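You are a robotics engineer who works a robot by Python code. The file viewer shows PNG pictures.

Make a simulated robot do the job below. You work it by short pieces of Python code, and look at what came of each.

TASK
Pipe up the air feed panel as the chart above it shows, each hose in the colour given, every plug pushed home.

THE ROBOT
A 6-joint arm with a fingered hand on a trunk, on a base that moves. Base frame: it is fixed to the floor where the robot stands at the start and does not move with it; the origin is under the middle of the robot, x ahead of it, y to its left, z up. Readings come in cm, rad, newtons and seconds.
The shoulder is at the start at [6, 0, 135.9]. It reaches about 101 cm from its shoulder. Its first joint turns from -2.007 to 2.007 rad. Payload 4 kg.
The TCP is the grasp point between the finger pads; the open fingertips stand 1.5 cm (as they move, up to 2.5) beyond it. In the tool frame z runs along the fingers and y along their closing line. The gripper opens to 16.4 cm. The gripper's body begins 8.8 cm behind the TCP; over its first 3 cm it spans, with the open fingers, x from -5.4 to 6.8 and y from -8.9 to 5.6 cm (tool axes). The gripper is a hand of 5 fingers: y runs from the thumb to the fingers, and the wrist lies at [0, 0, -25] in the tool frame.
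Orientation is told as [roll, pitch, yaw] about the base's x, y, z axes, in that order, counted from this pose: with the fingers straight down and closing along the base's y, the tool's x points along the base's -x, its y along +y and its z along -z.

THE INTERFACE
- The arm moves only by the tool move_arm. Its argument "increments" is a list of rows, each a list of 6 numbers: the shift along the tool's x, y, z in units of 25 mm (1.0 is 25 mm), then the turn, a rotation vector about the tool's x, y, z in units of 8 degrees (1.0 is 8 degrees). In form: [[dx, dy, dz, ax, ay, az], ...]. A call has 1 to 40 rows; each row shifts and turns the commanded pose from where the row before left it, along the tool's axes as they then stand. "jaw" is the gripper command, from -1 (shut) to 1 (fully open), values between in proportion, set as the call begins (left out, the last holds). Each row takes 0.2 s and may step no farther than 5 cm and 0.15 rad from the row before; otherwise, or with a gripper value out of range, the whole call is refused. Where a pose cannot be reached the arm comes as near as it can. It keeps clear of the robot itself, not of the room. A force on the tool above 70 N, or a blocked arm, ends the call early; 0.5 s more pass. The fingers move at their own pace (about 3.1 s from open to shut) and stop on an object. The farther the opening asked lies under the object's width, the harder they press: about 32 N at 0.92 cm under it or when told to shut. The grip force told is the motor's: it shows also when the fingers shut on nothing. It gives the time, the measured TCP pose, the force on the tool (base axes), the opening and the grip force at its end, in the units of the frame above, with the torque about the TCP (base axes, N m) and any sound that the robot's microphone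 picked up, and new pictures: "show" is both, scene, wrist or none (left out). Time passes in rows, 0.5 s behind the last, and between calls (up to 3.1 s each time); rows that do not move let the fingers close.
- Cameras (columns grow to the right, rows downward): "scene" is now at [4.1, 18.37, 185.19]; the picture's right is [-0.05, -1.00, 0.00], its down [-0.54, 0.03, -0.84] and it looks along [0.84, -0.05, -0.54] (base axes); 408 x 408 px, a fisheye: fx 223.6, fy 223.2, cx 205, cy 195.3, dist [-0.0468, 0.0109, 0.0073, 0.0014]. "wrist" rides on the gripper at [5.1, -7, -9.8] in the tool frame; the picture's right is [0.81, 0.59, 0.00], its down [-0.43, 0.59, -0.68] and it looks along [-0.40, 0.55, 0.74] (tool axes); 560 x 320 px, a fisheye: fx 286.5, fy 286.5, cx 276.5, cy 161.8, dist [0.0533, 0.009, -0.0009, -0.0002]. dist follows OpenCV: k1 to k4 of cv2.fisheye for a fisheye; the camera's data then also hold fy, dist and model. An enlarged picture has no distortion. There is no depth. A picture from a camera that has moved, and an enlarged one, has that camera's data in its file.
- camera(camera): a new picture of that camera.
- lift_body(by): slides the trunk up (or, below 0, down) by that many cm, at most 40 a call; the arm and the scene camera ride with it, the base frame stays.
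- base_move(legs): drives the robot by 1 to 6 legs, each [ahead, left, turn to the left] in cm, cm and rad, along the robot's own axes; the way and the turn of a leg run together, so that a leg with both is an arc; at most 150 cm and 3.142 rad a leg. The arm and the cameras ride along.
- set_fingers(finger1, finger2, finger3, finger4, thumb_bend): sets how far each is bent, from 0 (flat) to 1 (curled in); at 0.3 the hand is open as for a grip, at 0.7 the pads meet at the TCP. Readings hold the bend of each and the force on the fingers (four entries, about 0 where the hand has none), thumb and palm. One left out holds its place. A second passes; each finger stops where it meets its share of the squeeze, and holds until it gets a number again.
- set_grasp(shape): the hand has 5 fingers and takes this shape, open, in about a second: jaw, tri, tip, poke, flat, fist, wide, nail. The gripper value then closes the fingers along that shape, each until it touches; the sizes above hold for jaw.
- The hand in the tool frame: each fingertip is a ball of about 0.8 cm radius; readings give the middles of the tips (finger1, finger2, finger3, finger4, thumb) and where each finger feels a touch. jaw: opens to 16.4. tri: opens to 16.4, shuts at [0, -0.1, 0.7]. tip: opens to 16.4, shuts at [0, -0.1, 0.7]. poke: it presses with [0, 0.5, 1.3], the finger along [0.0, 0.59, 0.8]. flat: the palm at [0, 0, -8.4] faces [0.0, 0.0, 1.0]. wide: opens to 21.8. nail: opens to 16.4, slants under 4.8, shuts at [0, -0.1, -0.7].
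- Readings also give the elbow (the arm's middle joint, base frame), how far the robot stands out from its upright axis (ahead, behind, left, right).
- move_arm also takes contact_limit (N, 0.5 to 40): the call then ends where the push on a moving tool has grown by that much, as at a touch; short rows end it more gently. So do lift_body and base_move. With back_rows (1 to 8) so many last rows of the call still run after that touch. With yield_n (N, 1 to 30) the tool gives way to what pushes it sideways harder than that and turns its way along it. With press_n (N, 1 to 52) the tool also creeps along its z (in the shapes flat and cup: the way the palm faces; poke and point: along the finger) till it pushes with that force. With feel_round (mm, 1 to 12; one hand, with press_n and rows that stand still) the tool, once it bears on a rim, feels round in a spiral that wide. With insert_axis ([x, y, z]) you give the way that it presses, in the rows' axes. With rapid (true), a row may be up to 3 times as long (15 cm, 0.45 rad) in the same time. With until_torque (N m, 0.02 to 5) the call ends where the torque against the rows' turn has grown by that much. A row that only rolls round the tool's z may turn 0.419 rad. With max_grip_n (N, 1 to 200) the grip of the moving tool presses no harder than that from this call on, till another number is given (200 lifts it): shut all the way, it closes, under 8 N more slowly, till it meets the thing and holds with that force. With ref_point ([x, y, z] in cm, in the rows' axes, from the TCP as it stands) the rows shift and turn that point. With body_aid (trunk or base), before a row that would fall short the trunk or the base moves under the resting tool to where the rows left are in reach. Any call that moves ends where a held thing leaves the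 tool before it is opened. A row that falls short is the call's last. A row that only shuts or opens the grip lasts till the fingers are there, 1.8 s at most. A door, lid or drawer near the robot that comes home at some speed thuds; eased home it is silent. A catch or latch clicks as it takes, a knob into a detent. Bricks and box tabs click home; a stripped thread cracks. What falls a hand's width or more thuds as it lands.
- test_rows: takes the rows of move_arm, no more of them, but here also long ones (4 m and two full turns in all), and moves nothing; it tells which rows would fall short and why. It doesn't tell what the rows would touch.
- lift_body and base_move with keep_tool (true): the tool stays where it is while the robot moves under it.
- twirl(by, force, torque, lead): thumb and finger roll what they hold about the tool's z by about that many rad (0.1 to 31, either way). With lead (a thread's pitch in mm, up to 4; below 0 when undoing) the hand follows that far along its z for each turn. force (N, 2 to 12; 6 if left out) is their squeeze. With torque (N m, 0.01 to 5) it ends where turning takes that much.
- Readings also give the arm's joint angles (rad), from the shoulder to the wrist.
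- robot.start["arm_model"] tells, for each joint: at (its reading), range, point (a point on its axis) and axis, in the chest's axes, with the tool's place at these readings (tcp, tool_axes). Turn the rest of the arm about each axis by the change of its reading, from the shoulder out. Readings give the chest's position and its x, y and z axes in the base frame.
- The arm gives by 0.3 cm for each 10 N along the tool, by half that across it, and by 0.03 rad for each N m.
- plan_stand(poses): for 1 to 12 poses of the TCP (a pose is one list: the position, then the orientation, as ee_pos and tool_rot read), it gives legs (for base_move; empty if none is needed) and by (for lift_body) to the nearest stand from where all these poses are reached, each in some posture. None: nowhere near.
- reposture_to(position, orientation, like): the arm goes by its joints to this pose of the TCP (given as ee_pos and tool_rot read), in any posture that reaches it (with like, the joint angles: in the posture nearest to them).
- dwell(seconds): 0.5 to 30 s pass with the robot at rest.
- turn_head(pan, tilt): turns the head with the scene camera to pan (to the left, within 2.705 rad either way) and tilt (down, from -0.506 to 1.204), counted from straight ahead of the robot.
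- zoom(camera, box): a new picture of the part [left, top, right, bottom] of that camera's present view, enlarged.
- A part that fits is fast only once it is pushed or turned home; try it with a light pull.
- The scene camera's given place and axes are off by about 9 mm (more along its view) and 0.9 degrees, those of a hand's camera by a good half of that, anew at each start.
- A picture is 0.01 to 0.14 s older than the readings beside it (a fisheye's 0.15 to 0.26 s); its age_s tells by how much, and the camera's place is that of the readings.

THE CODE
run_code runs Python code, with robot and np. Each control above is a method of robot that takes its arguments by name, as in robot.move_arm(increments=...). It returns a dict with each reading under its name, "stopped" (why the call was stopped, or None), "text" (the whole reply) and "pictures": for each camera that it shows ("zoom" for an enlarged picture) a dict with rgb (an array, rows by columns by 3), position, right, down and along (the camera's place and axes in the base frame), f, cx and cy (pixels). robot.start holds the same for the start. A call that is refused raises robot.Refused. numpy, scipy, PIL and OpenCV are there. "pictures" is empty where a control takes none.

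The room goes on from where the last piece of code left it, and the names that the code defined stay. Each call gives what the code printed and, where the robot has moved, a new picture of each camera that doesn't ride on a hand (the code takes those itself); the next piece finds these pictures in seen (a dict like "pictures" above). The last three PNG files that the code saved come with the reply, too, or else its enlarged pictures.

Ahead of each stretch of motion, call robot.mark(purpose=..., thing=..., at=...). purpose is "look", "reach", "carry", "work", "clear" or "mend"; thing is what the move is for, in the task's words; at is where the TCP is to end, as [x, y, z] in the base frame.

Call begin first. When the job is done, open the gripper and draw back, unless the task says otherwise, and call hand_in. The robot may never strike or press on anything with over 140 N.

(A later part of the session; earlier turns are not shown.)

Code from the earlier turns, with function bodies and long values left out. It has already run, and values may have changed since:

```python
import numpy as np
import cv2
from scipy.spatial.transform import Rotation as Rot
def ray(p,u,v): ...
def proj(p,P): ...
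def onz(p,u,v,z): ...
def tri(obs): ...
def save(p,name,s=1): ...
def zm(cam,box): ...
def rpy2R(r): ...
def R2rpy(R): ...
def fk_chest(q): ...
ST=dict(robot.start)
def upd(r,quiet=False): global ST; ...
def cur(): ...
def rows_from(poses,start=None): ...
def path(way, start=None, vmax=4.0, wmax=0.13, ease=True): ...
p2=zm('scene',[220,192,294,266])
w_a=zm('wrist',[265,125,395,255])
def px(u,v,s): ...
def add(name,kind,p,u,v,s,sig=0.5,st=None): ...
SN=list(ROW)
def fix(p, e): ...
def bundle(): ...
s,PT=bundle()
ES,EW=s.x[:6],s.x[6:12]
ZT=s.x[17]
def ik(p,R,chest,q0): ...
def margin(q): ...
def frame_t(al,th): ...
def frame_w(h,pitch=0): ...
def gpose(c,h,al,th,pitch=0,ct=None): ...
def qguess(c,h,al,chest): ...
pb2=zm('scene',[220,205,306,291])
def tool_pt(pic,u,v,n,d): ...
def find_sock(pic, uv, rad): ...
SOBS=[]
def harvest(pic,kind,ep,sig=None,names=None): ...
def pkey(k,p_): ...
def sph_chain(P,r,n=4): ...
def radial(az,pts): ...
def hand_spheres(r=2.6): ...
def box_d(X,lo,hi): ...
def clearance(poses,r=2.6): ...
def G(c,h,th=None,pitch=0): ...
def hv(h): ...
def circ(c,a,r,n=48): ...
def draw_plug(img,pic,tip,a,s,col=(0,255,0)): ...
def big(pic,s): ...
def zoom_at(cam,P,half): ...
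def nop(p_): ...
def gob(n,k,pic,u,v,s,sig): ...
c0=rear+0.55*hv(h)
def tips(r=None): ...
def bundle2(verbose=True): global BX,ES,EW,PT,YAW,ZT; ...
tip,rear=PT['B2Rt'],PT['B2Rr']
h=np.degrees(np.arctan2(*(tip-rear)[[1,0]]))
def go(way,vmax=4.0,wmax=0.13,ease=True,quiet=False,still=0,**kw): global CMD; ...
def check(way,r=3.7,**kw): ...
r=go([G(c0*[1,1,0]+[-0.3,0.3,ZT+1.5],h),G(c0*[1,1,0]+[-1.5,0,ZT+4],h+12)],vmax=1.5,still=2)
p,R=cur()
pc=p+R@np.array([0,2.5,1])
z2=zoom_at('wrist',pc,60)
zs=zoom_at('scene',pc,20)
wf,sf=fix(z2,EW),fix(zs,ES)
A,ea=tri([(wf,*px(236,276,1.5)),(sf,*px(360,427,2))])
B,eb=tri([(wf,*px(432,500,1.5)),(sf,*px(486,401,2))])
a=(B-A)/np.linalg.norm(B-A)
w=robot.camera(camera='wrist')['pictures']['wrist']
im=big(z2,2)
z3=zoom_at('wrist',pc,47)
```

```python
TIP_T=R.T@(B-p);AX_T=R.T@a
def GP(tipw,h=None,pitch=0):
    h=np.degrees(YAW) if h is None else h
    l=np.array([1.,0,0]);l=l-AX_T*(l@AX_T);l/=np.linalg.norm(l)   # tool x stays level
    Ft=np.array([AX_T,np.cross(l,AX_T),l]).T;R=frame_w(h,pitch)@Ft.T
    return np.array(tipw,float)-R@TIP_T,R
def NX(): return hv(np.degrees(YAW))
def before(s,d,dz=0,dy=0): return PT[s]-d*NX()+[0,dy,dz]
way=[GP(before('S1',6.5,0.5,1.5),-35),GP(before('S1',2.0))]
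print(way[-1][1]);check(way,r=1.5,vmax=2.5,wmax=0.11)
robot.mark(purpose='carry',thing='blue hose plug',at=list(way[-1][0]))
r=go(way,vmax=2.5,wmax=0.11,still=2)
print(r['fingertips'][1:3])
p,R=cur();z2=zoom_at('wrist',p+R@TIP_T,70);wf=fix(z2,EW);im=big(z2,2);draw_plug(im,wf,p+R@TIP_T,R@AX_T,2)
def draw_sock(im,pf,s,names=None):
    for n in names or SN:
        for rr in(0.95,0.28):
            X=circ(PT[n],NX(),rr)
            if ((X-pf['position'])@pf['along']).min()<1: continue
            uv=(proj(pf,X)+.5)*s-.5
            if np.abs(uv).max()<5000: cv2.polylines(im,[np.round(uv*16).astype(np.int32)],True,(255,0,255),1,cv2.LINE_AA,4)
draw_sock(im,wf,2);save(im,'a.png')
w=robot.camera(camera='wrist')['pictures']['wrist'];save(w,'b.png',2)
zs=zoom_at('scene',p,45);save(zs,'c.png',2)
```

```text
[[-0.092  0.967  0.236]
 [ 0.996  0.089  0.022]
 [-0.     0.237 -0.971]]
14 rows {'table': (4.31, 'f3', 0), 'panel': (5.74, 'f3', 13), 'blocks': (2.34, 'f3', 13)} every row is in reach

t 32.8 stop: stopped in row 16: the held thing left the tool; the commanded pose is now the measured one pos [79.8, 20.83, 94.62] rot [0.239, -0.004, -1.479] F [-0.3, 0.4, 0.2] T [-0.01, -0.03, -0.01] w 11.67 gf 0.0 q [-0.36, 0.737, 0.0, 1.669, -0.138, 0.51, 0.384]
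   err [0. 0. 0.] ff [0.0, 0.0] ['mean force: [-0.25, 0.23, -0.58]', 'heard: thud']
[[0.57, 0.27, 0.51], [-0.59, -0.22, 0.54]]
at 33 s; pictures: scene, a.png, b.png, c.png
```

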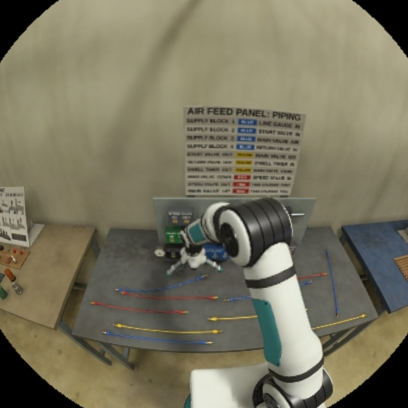

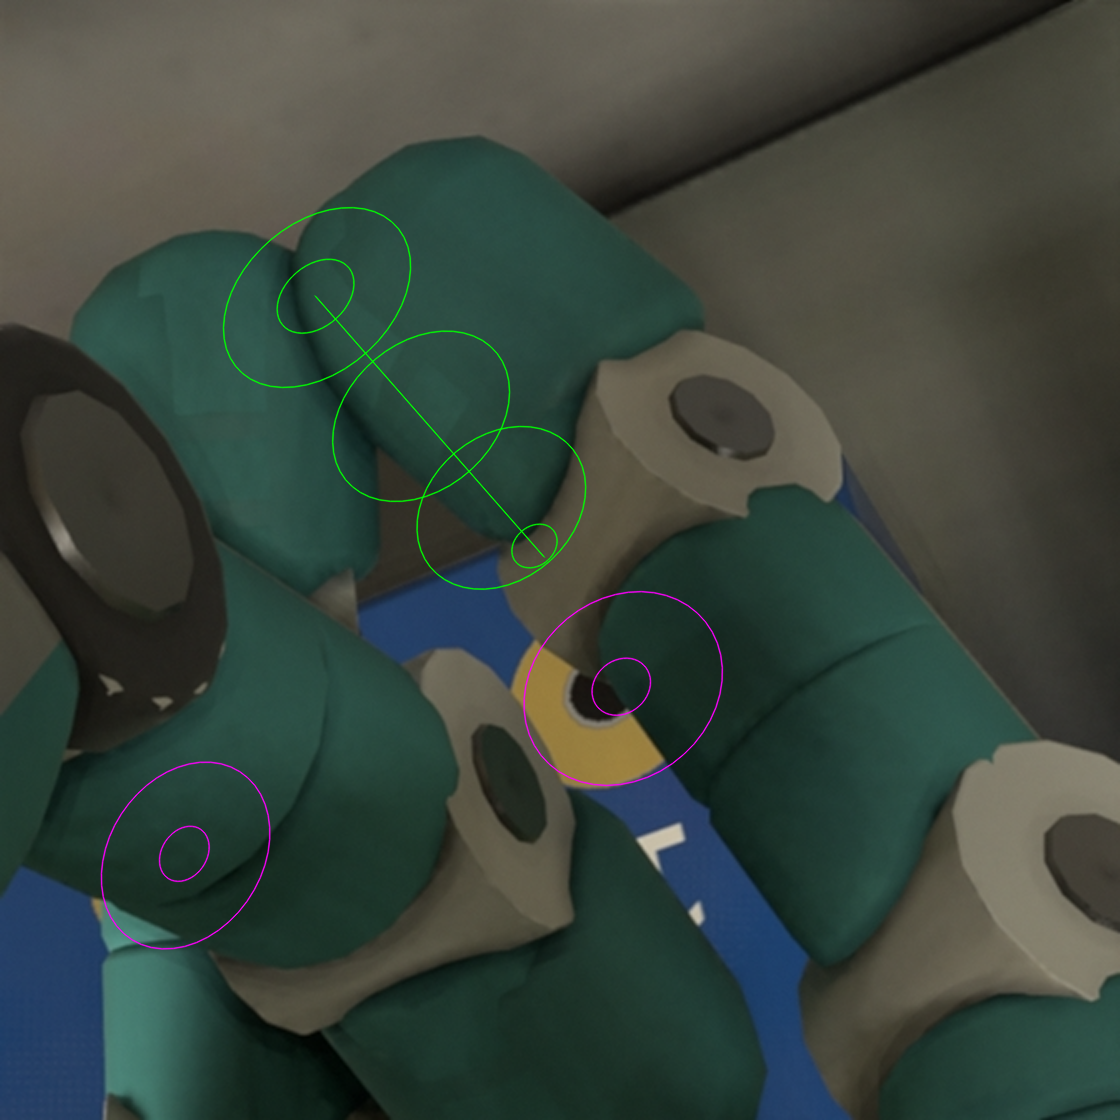

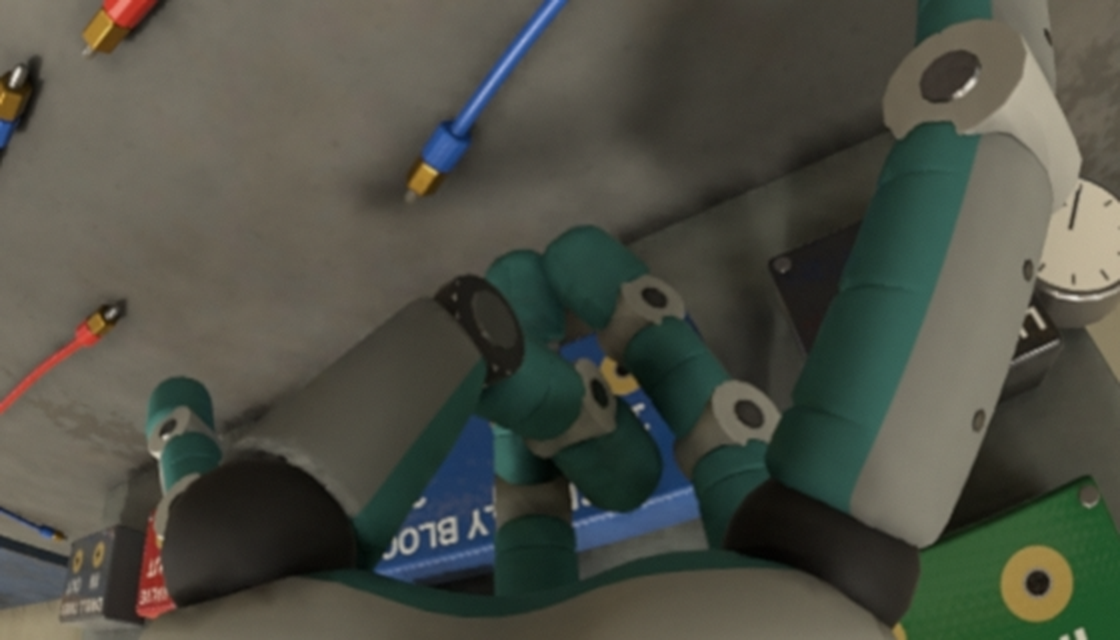

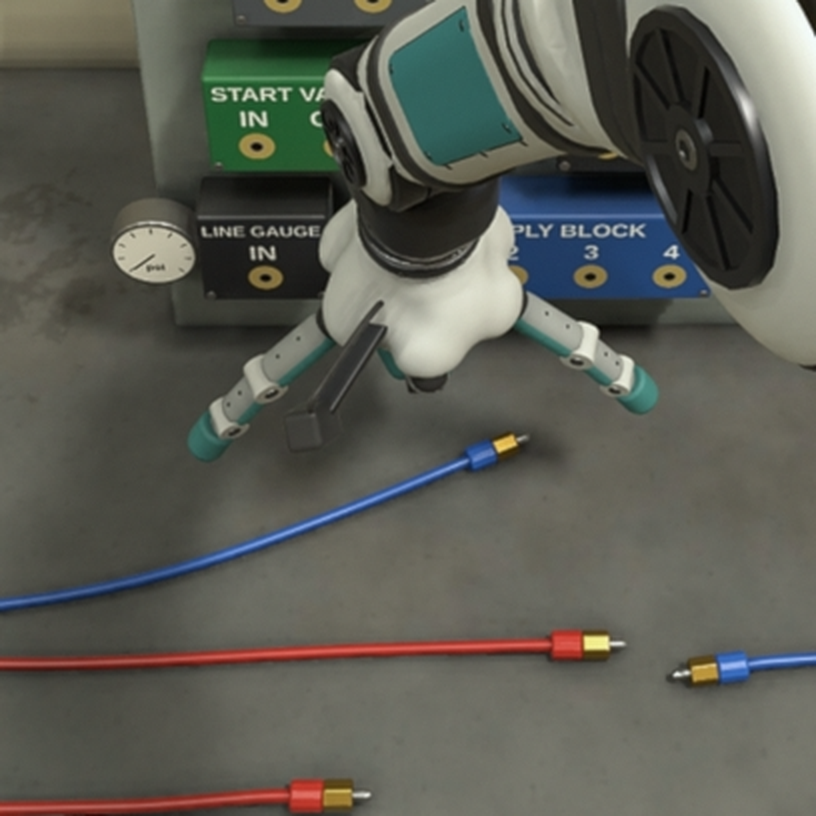

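```python
p,R=cur();w=robot.camera(camera='wrist')['pictures']['wrist'];wf=fix(w,EW)
CAM_T=dict(wf);CAM_T.pop('rgb')
for k in('right','down','along'):CAM_T[k]=R.T@wf[k]
CAM_T['position']=R.T@(wf['position']-p);print(CAM_T['position'])
def fpl(az,u,v,d):
    az=np.radians(az);er=np.array([np.cos(az),np.sin(az),0]);n=np.array([np.sin(az),-np.cos(az),0])
    o=CAM_T['position'];n=n*np.sign(o@n);dd=ray(CAM_T,u/2,v/2);X=o+dd*(d-o@n)/(dd@n);return np.round([X@er,X[2]],2)
print('f2 .56 dip',fpl(54,757,337,.85))
print('th 1.0',fpl(270,495,320,1),fpl(270,598,388,.85))
print('th .64',fpl(270,380,195,1),fpl(270,505,243,.85))
print('f1 0',fpl(-18,950,77,1))
print('f1 .72',fpl(-18,686,212,1),fpl(-18,611,187,.85))
print('f1 .41',fpl(-18,801,130,1),fpl(-18,770,22,.85))
print('f2 .7',fpl(54,748,412,1.1),fpl(54,654,298,1.1))
print('th open',fpl(270,242,103,1),'f1 open',fpl(-18,851,105,1))
save(w,'a.png',2);zs=zm('scene',[100,240,230,340]);save(zs,'b.png',2.5)
```

```text
[  5.104  -6.903 -11.053]
f2 .56 dip [ 5.01 -1.33]
th 1.0 [ 2.76 -4.69] [-0.43 -3.71]
th .64 [ 5.26 -4.42] [ 2.59 -2.33]
f1 0 [ 8.25 -5.92]
f1 .72 [ 4.69 -4.11] [ 3.19 -1.06]
f1 .41 [ 6.67 -4.66] [ 7.5  -1.25]
f2 .7 [ 3.8  -4.13] [ 2.08 -1.26]
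th open [ 7.37 -5.11] f1 open [ 7.32 -5.03]
at 33 s; pictures: a.png, b.png
```

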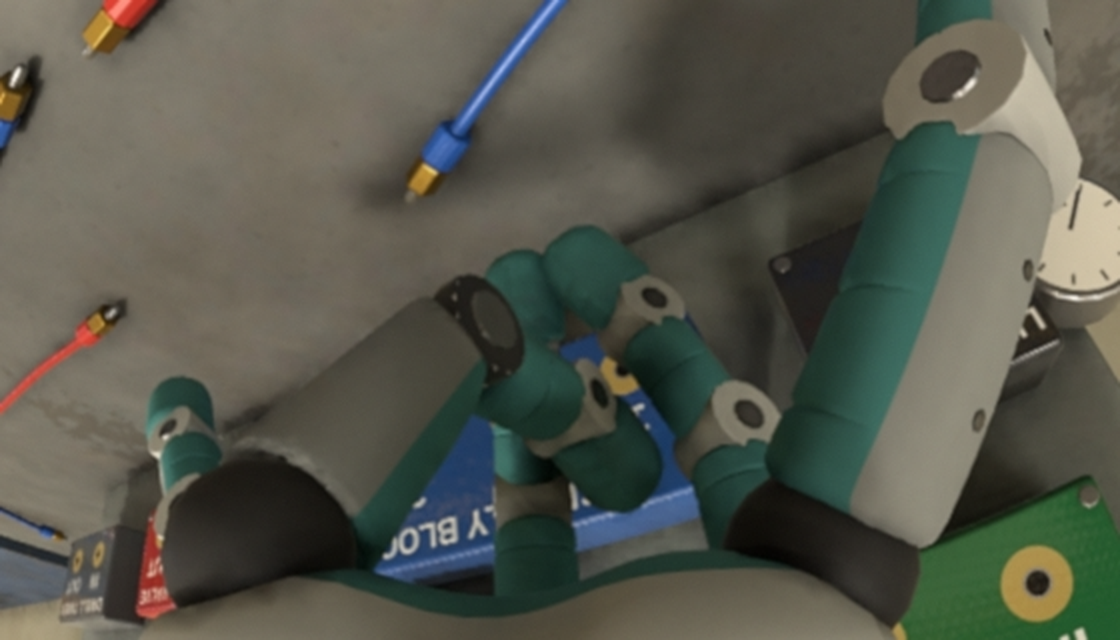

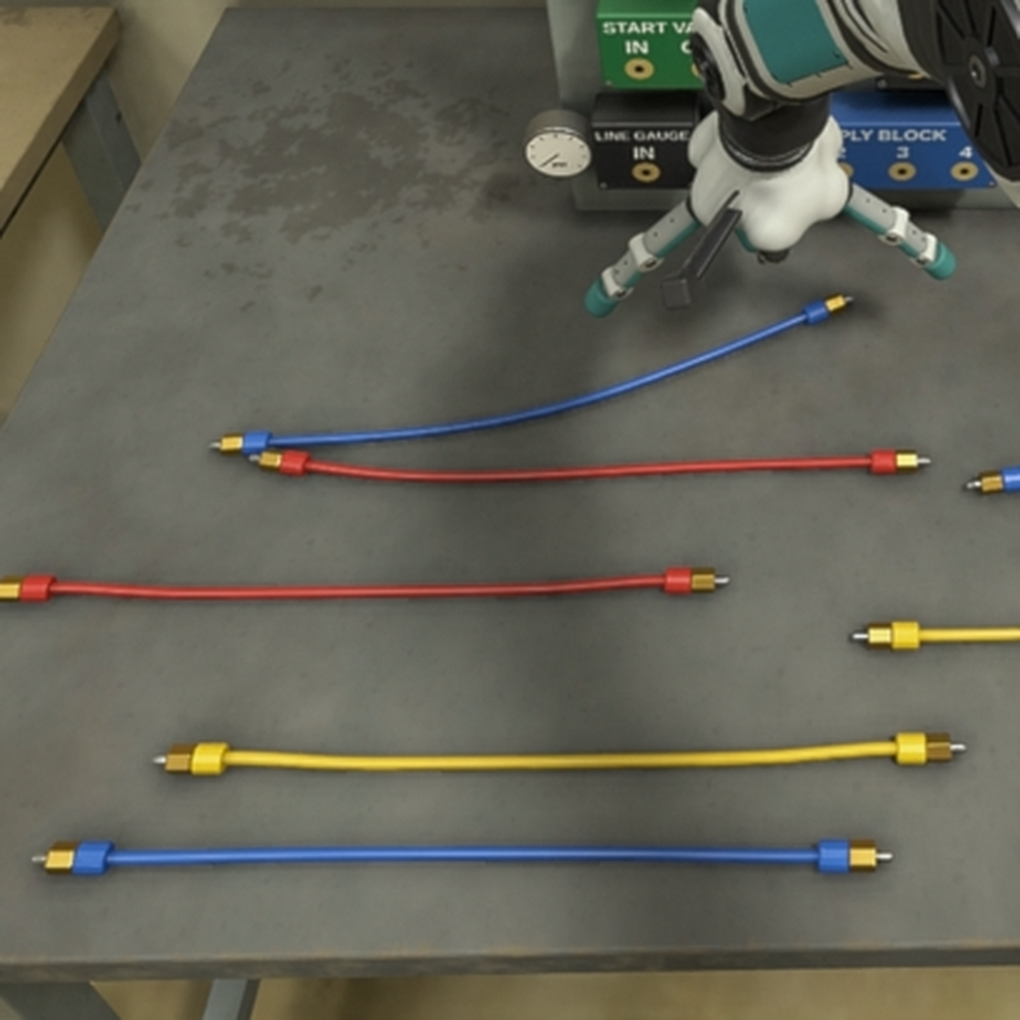

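```python
SOBS.append(('S1','w',nop(z2),*px(599,693,2),1.0,1))
zz=zoom_at('wrist',PT['STin'],47);print(harvest(zz,'w',1,0.7,['STin','STout']))
zz=zoom_at('wrist',PT['DTin'],47);print(harvest(zz,'w',1,0.7,['DTin','DTout']))
robot.mark(purpose='mend',thing='blue hose plug',at=[79,17,92])
r=upd(robot.set_fingers(finger2=0.6,finger3=0.6,thumb_bend=0.58,finger4=1.0));print(r['bend'],r['fingertips'])
r=upd(robot.set_fingers(finger1=1.0));print(r['bend'],r['fingertips'])
r=upd(robot.dwell(seconds=2.0));print(r['bend'],r['fingertips'],r['finger forces'])
w=robot.camera(camera='wrist')['pictures']['wrist'];save(w,'a.png',2)
zs=zm('scene',[100,240,230,340]);save(zs,'b.png',2.5)
```

```text
[('STin', np.float64(-10.0), np.float64(2.7), np.float64(3.03))]
[('DTin', np.float64(-0.4), np.float64(-0.4), np.float64(2.4)), ('DTout', np.float64(-0.2), np.float64(-0.5), np.float64(2.43))]
t 34.1 stop: None pos [79.8, 20.83, 94.62] rot [0.239, -0.004, -1.479] F [0.1, 0.7, 0.4] T [0.0, 0.02, -0.01] w 9.81 gf 0.1 q [-0.36, 0.737, 0.0, 1.669, -0.138, 0.51, 0.386]
[0.02, 0.6, 0.61, 0.42, 0.6] [[11.14, -3.59, -1.09], [1.57, 2.18, 0.75], [-1.46, 2.16, 0.68], [-6.15, -1.94, 1.11], [-0.02, -2.3, 0.19]]
t 35.4 stop: None pos [79.8, 20.83, 94.62] rot [0.239, -0.004, -1.479] F [-0.5, 0.1, 0.7] T [-0.02, -0.01, 0.02] w 4.19 gf 0.2 q [-0.36, 0.737, 0.0, 1.669, -0.138, 0.51, 0.386]
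[0.45, 0.6, 0.6, 0.81, 0.57] [[5.41, -1.82, 1.07], [1.73, 2.33, 0.67], [-1.69, 2.29, 0.72], [0.53, 0.09, -1.36], [0.07, -3.5, 0.65]]
t 37.4 stop: None pos [79.81, 20.83, 94.62] rot [0.239, -0.004, -1.479] F [0.4, 0.2, 0.0] T [0.03, -0.01, 0.05] w 3.98 gf 0.1 q [-0.36, 0.737, 0.0, 1.669, -0.138, 0.51, 0.386]
[0.9, 0.6, 0.6, 1.0, 0.57] [[-1.37, 0.54, -2.66], [1.73, 2.33, 0.67], [-1.69, 2.29, 0.72], [2.16, 0.71, -5.27], [0.07, -3.5, 0.65]] [0.0, 0.1, 0.0, 0.0, 0.0, 0.0]
at 37 s; pictures: scene, a.png, b.png
```

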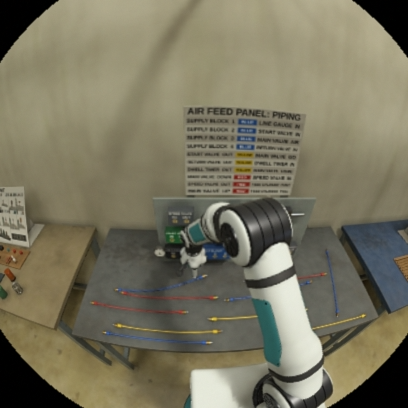

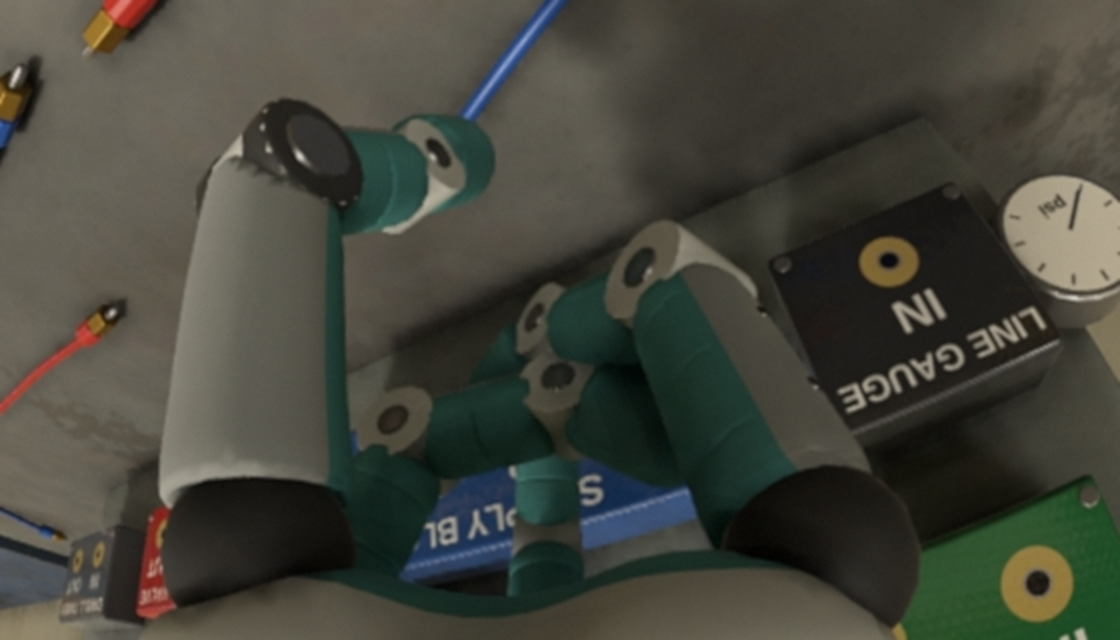

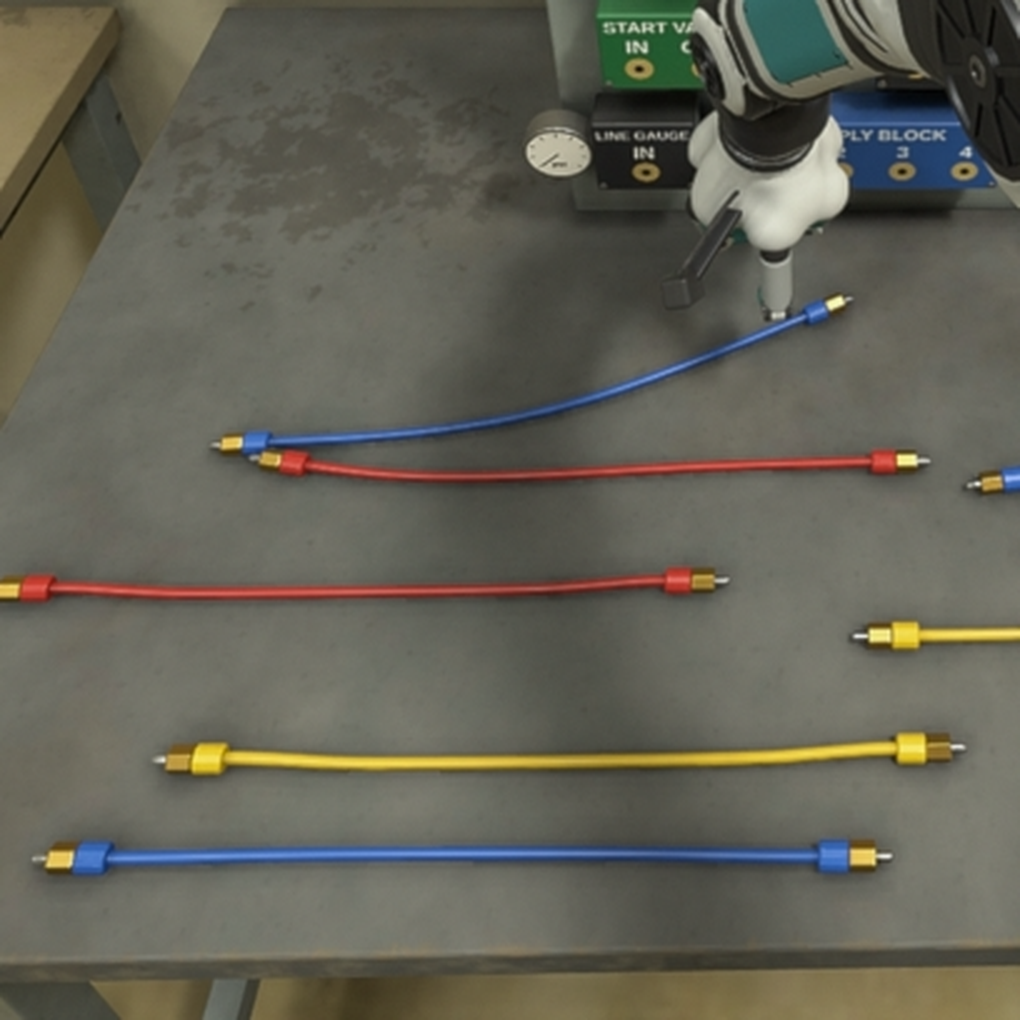

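```python
zz=zoom_at('wrist',PT['LG'],47);print(harvest(zz,'w',1,0.7,['LG']))
bundle2()
zs2=zoom_at('scene',[79,17,ZT],16);save(zs2,'a.png',2)
sf=fix(zs,ES)
print(tri([(wf,*px(408,202,2)),(sf,*px(853,297,2.5))]),tri([(wf,*px(456,133,2)),(sf,*px(807,316,2.5))]))
# barrel: end-cap rim seen from two sides
f1=fix(w_a,EW);f2=fix(p2,ES);f3=fix(pb2,ES)
def onface(pf,u,v,d=0):
    r_=ray(pf,u,v);n=NX();return pf['position']+r_*((PT['AIR']-pf['position'])@n-d)/(r_@n)
for pf,uv,s in [(f1,(722,786),2),(f1,(698,680),2),(f2,(556,343),2.5),(f2,(60,345),2.5)]: print(onface(pf,*px(*uv,s)))
im=big(w_a,2);im2=big(p2,2.5)
for I,pf,s in((im,f1,2),(im2,f2,2.5)):
    for d,rho,col in((0,1.5,(0,255,0)),):
        c=onface(f2,*px(556,343,2.5))-[0,0,rho]+d*NX();t=np.linspace(-np.pi/2,np.pi/2,30)
        X=c+rho*(np.outer(np.sin(t),[0,0,1])-np.outer(np.cos(t),NX()));uv=(proj(pf,X)+.5)*s-.5
        cv2.polylines(I,[np.round(uv*16).astype(np.int32)],False,col,1,cv2.LINE_AA,4)
save(np.hstack([cv2.resize(im[620:840,620:840],(660,660)),cv2.resize(im2[300:460,480:640],(660,660))]),'b.png')
```

```text
[('LG', np.float64(-10.7), np.float64(4.4), np.float64(2.29))]
cost 45.4 351 ES [-0.008  0.003 -0.015 -1.3    0.803  1.241] EW [ 0.002 -0.002 -0.004  0.205  0.798 -0.784] 
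panel [ 86.006  -0.025  93.766 104.232 114.717  85.794] odo [-0.04   0.101 -0.001]
sd [0.001 0.002 0.001 0.194 0.156 0.168 0.001 0.002 0.002 0.073 0.088 0.097 0.057 0.002 0.097 0.099 0.103 0.101 0.067]
(array([81.138, 14.711, 86.27 ]), [0.043327671751489896, 0.04332767175147928]) (array([79.779, 18.105, 86.087]), [0.040339356802259606, 0.040339356802300226])
[ 85.642 -14.457 116.856]
[ 85.643 -14.421 113.515]
[ 85.645 -14.349 116.704]
[ 86.133   5.027 116.69 ]
at 37 s; pictures: a.png, b.png
```

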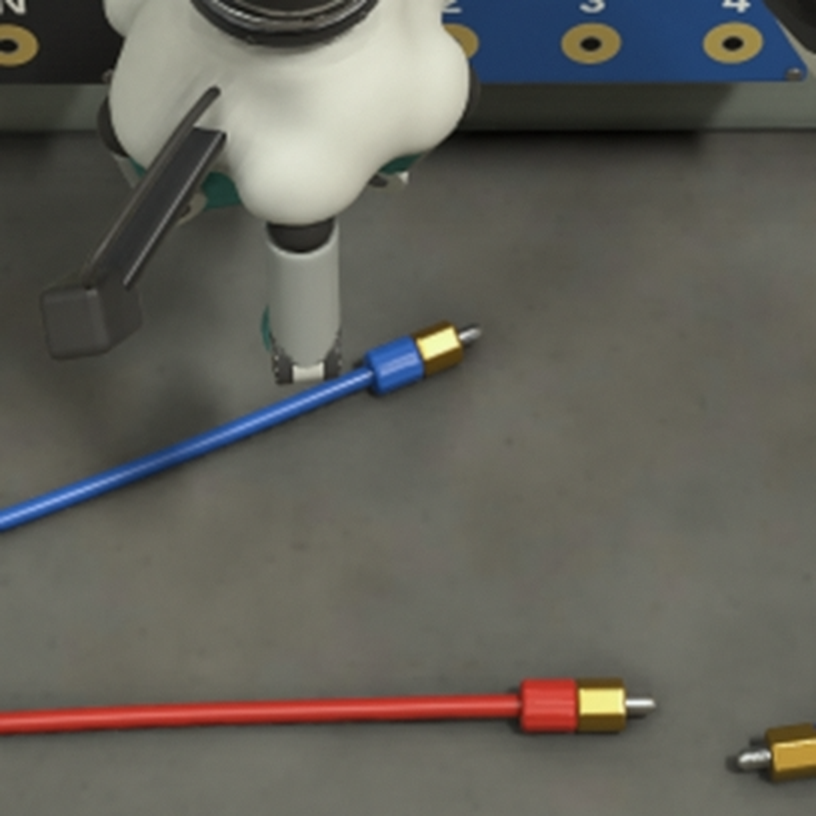

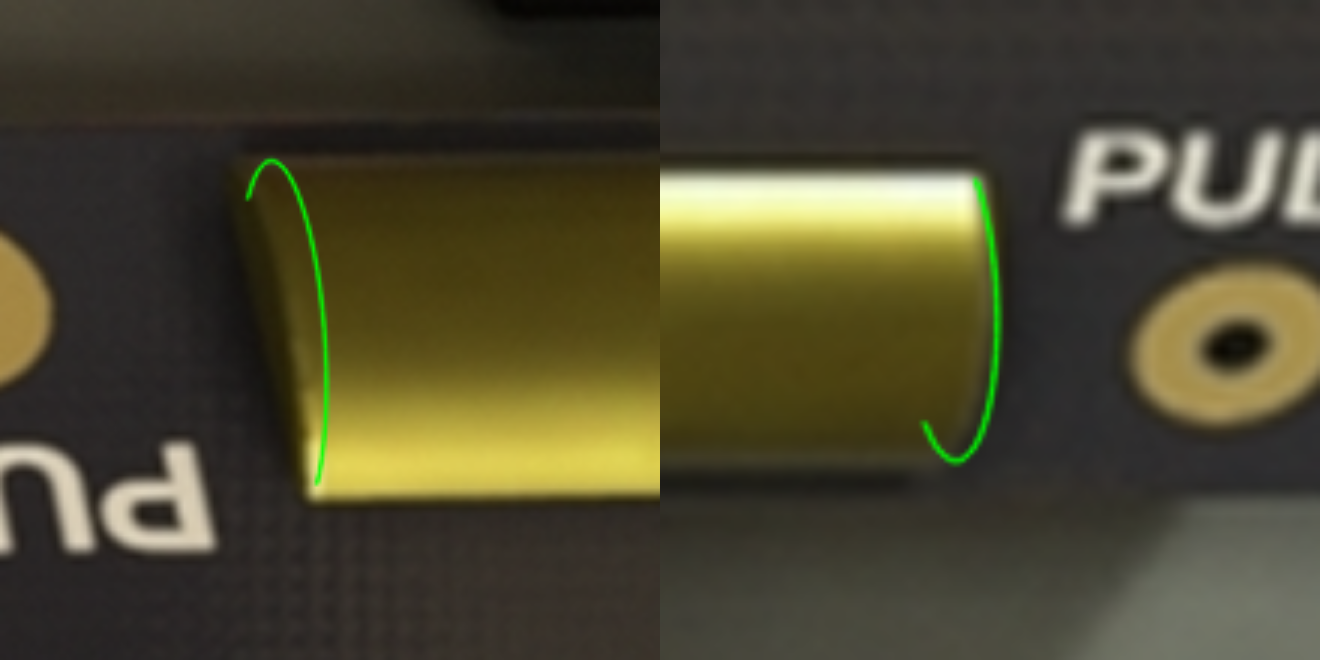

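```python
def hand_spheres(r=1.6):
    S=[];k=np.clip((r-1.5)/2.2,0,1.3)
    for az,nm in((54,'f2'),(126,'f3'),(270,'th')):
        c=radial(az,[(4.55,-9.2),(4.1+2.0*k,-4.3),(2.65+2.35*k,-1.25),(r,.95-.25*k)])
        S+=[(*s_,nm) for s_ in sph_chain(c[:2],1.0)+sph_chain(c[1:3],.9)+sph_chain(c[2:],.8)]
    S+=[(*s_,'f4') for s_ in sph_chain(radial(198,[(4.55,-9.2),(2.6,-4.7),(-.6,-4.3),(-2.3,-5.3)]),1.0)]
    S+=[(*s_,'f1') for s_ in sph_chain(radial(-18,[(4.55,-9.2),(3.4,-4.3),(.6,-2.6),(-1.45,-2.66)]),.95)]
    for az in range(0,360,15):
        S+=[(radial(az,[(5.1,z)])[0],.4,'body') for z in(-9.0,-11,-13)]
    for az in range(0,360,30): S+=[(radial(az,[(3.5,z)])[0],1.2,'wrist') for z in(-15,-18,-22,-26)]
    S.append((np.array([5.1,-6.9,-11.])-0.5*np.array([-.4,.55,.74]),2.2,'cam'))
    return np.array([s_[0] for s_ in S]),np.array([s_[1] for s_ in S]),[s_[2] for s_ in S]
BLK=[('S1',3.3,23.0),('S1',25.9,39),('S1',-13.3,-2.6),('S1',-28.8,-18.2),('GO',21.9,32.5),('GO',-11.2,13.4),('PUSH',19.9,30.5),('PUSH',-20.5,10.7)]
def clearance(poses,r=1.6):
    C,rad,nm=hand_spheres(r);best={}
    for i,(p,R) in enumerate(poses):
        X=p+C@R.T;Y=X.copy();Y[:,0]=X[:,0]-(PT['AIR'][0]-np.tan(YAW)*(X[:,1]-PT['AIR'][1]))
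        D={'table':X[:,2]-(ZT-.6),'panel':box_d(Y,np.array([3.4,-33,80]),np.array([6,37,165]))}
        D['blocks']=np.min([box_d(Y,np.array([0,y0,PT[s_][2]-1.9]),np.array([4,y1,PT[s_][2]+6])) for s_,y0,y1 in BLK],axis=0)
        D['barrel']=np.hypot(np.hypot(Y[:,0]-.8,Y[:,2]-115.0),np.maximum(0,np.abs(Y[:,1]+4.7)-9.8))-1.8
        for k,d in D.items():
            d=d-rad;j=d.argmin()
            if k not in best or d[j]<best[k][0]: best[k]=(round(float(d[j]),2),nm[j],i)
    return best
TH=21;ROLL=4;CT=np.array([0,0,1.38])
def G(c,h,th=None,pitch=0,roll=None):
    roll=ROLL if roll is None else roll
    Fw=frame_w(h,pitch);R=Rot.from_rotvec(Fw[:,0]*np.radians(roll)).as_matrix()@Fw@frame_t(180,TH if th is None else th).T
    return np.array(c,float)-R@CT,R
sf=fix(zs2,ES);tip=onz(sf,*px(483,330,2),ZT);rear=onz(sf,*px(371,376,2),ZT);h=np.degrees(np.arctan2(*(tip-rear)[[1,0]]));print(tip,rear,h,np.linalg.norm(tip-rear))
c0=rear+1.24*hv(h);pp,RR=G(c0,h)
print('tip heights',(pp+np.array([[1.35,1.86,.8],[-1.35,1.86,.8],[0,-1.95,.8]])@RR.T)[:,2],ZT)
way=[G(c0+[0,0,3.5],h)];check(way,r=2.3);print(clearance([G(c0,h)],2.3))
```

```text
[81.393 14.537 85.794] [79.813 18.191 85.794] -66.62513864582819 3.981164414204333
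tip heights [85.981 86.946 86.198] 85.79377914337216
5 rows {'table': (3.43, 'f2', 4), 'panel': (5.14, 'f3', 4), 'blocks': (1.74, 'f3', 4), 'barrel': (13.27, 'wrist', 0)} every row is in reach

{'table': (-0.07, 'f2', 0), 'panel': (5.14, 'f3', 0), 'blocks': (1.74, 'f3', 0), 'barrel': (17.14, 'wrist', 0)}
at 37 s; pictures: scene
```

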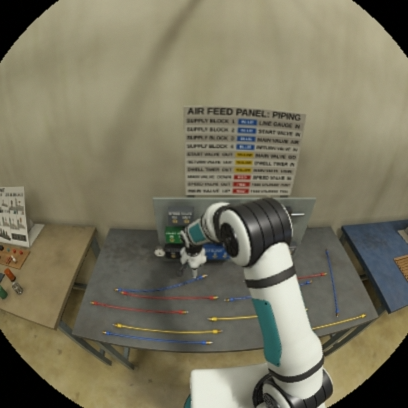

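```python
CMD=cur()
robot.mark(purpose='mend',thing='blue hose plug',at=list(G(c0,h)[0]))
r=upd(robot.set_fingers(finger2=0.63,finger3=0.63,thumb_bend=0.655));print(r['bend'],r['fingertips'])
r=go([G(c0+[0,0,3.0],h)],vmax=3,still=2);print(r['fingertips'])
def shot(P,tipw,a,half=60,s=2,name='a.png',socks=False):
    z=zoom_at('wrist',P,half);pf=fix(z,EW);im=big(z,s);draw_plug(im,pf,tipw,a,s)
    if socks: draw_sock(im,pf,s)
    save(im,name);return z,pf
RS=0.67;LP=0.9;LH=1.44;LS=1.6
z1,wf=shot(c0,tip,hv(h))
```

```text
t 38.7 stop: None pos [79.8, 20.83, 94.62] rot [0.239, -0.004, -1.479] F [-0.6, 0.1, -0.9] T [0.0, -0.03, -0.04] w 2.79 gf 0.1 q [-0.36, 0.737, 0.0, 1.669, -0.138, 0.51, 0.386]
[0.9, 0.63, 0.63, 1.0, 0.68] [[-1.45, 0.5, -2.81], [1.35, 1.84, 0.77], [-1.31, 1.73, 0.69], [2.16, 0.71, -5.27], [0.05, -1.64, 0.57]]
t 40.3 stop: None pos [80.11, 17.51, 90.32] rot [0.077, -0.362, -1.191] F [0.2, 0.2, -0.3] T [0.02, 0.05, 0.01] w 2.68 gf 0.0 q [-0.428, 0.899, 0.0, 1.529, -0.562, 0.733, 0.466]
   err [0.084 0.039 0.241] ff [0.0, 0.1] ['mean force: [0.06, -0.2, 0.14]']
[[-1.45, 0.5, -2.81], [1.35, 1.84, 0.77], [-1.31, 1.73, 0.69], [2.16, 0.71, -5.27], [-0.01, -1.64, 0.49]]
at 40 s; pictures: scene, a.png
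```

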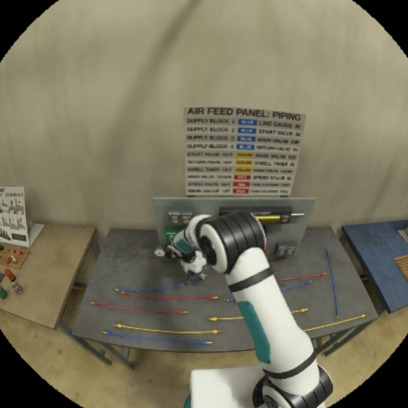

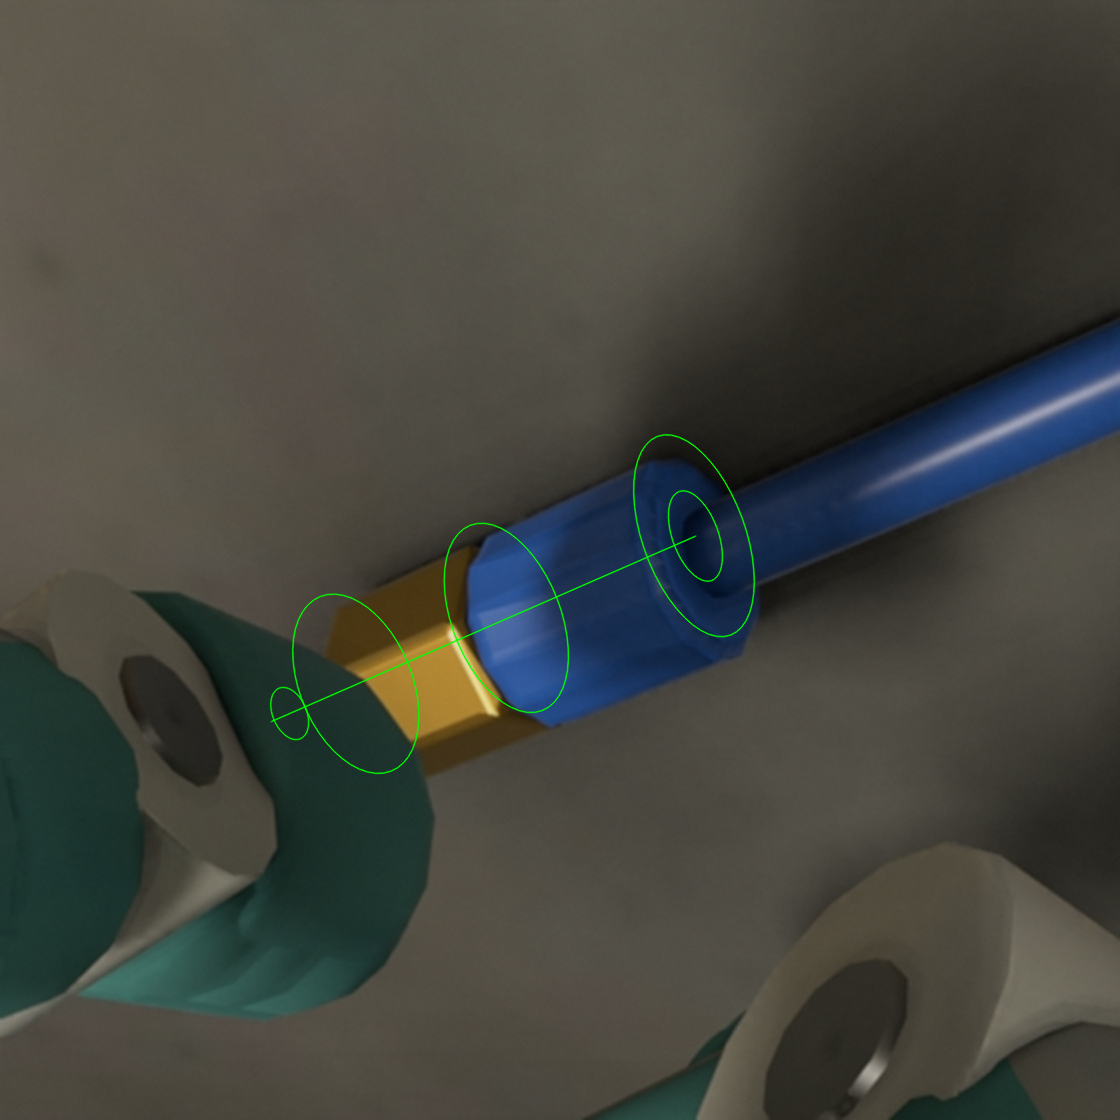

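```python
rear=onz(wf,*px(712,556,2),ZT);j=onz(wf,*px(525,637,2),ZT);h=np.degrees(np.arctan2(*(j-rear)[[1,0]]));print(rear,h,np.linalg.norm(j-rear))
h=-66.5;c0=rear+1.24*hv(h);ROLL=6
r=upd(robot.set_fingers(thumb_bend=0.635),True);print(r['fingertips'][4])
r=go([G(c0+[0,0,0.7],h)],vmax=1.5)
r=go([G(c0+[0,0,-0.5],h)],vmax=0.15,ease=False,contact_limit=3);print(tips()[[1,2,4]],r['finger forces'],r['fingertips'])
r=upd(robot.set_fingers(finger2=0.72,finger3=0.72,thumb_bend=0.72))
def fing(r=None):
    r=r or ST;print('ff',r['finger forces'],'bend',r['bend'],'tips',[r['fingertips'][i] for i in(1,2,4)],[l for l in r['text'].split('\n') if l.startswith('touch')])
fing();print(tips()[[1,2,4]])
z1,wf=shot(c0+hv(h),rear+3.94*hv(h),hv(h))
```

```text
[80.001 18.234 85.794] -66.37859420609715 1.6006640787276385
[-0.02, -2.02, 0.47]
t 42.3 stop: None pos [80.11, 17.54, 87.9] rot [0.111, -0.362, -1.195] F [-0.8, 0.1, 0.6] T [-0.01, 0.02, -0.01] w 2.92 gf 0.1 q [-0.426, 0.934, 0.0, 1.543, -0.621, 0.665, 0.531]
   err [-0.065  0.043  0.125] ff [0.0, 0.0] []
t 44.8 stop: stopped in row 9: the force on the tool changed by as much as was asked; the commanded pose now lies on the row's line, as far along as the tool got pos [80.28, 17.52, 86.8] rot [0.111, -0.362, -1.197] F [-0.1, -0.5, 2.3] T [0.02, -0.02, -0.01] w 2.92 gf 0.8 q [-0.424, 0.958, 0.0, 1.529, -0.63, 0.654, 0.541]
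   err [0. 0. 0.] ff [1.8, 0.0] []
[[81.607 19.213 85.983]
 [82.463 16.872 86.802]
 [78.556 16.561 86.161]] [0.0, 1.8, 0.0, 0.0, 0.0, 0.0] [[-1.45, 0.5, -2.81], [1.31, 1.8, 0.58], [-1.31, 1.73, 0.69], [2.16, 0.71, -5.27], [-0.02, -2.02, 0.47]]
t 46.1 stop: None pos [80.29, 17.59, 87.1] rot [0.114, -0.364, -1.194] F [-0.7, 1.2, 7.8] T [-0.01, -0.06, 0.04] w 2.28 gf 15.0 q [-0.426, 0.955, 0.0, 1.531, -0.628, 0.654, 0.539]
ff [0.0, 11.5, 5.6, 0.0, 12.4, 0.0] bend [0.9, 0.64, 0.66, 1.0, 0.74] tips [[0.9, 1.39, 1.08], [-0.69, 1.12, 0.87], [-0.03, -0.61, 0.45]] ['touch: [-, [0.97, 0.97, 1.42], [-0.87, 0.66, 1.61], -, [0.3, -0.36, 1.3]]']
[[81.499 18.622 85.925]
 [81.75  17.192 86.657]
 [79.852 17.189 86.628]]
at 46 s; pictures: scene, a.png
```

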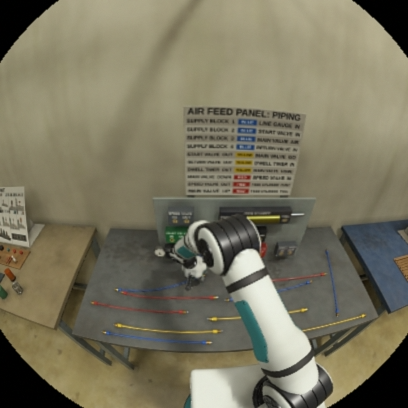

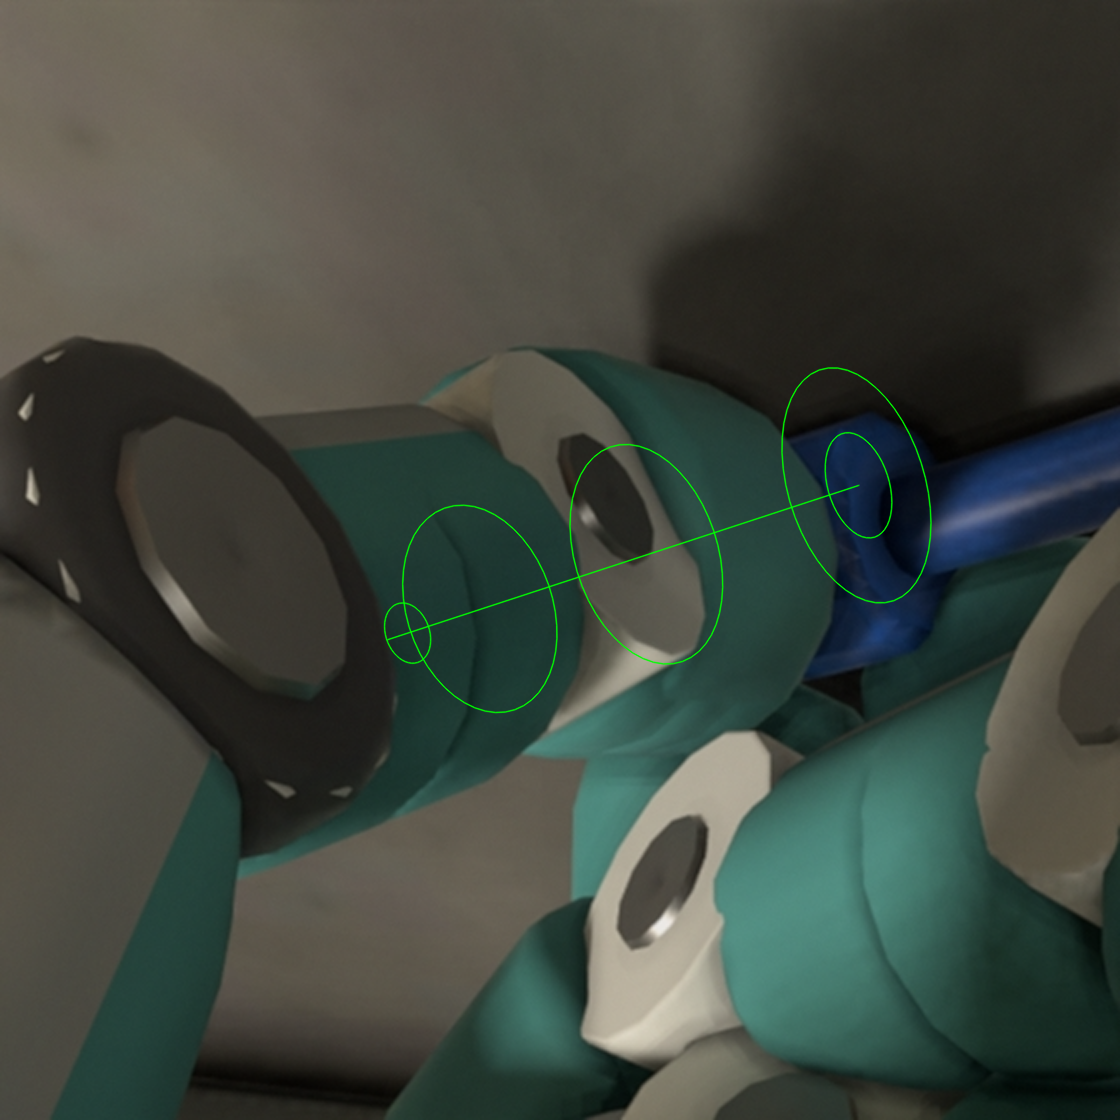

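```python
r=go([(CMD[0]+[0,0,1.4],CMD[1])],vmax=0.5,still=2);fing();print(tips()[[1,2,4]])
z1,wf=shot(c0+hv(h),rear+3.94*hv(h),hv(h),s=1.5)
zs=zoom_at('scene',c0,16);save(zs,'b.png',2)
```

```text
t 47.4 stop: stopped in row 5: the held thing left the tool; the commanded pose is now the measured one pos [80.27, 17.55, 88.0] rot [0.107, -0.363, -1.194] F [0.6, -0.1, 0.9] T [0.01, -0.01, 0.0] w 2.07 gf 0.0 q [-0.426, 0.932, 0.0, 1.539, -0.618, 0.667, 0.527]
   err [0. 0. 0.] ff [0.0, 0.0] []
ff [0.0, 0.0, 0.0, 0.0, 0.0, 0.0] bend [0.9, 0.68, 0.7, 1.0, 0.71] tips [[0.8, 0.69, 0.9], [-0.58, 0.68, 0.63], [0.02, -0.43, 0.26]] []
[[80.829 18.262 86.948]
 [81.233 17.137 87.688]
 [79.931 17.32  87.708]]
at 47 s; pictures: scene, a.png, b.png
```

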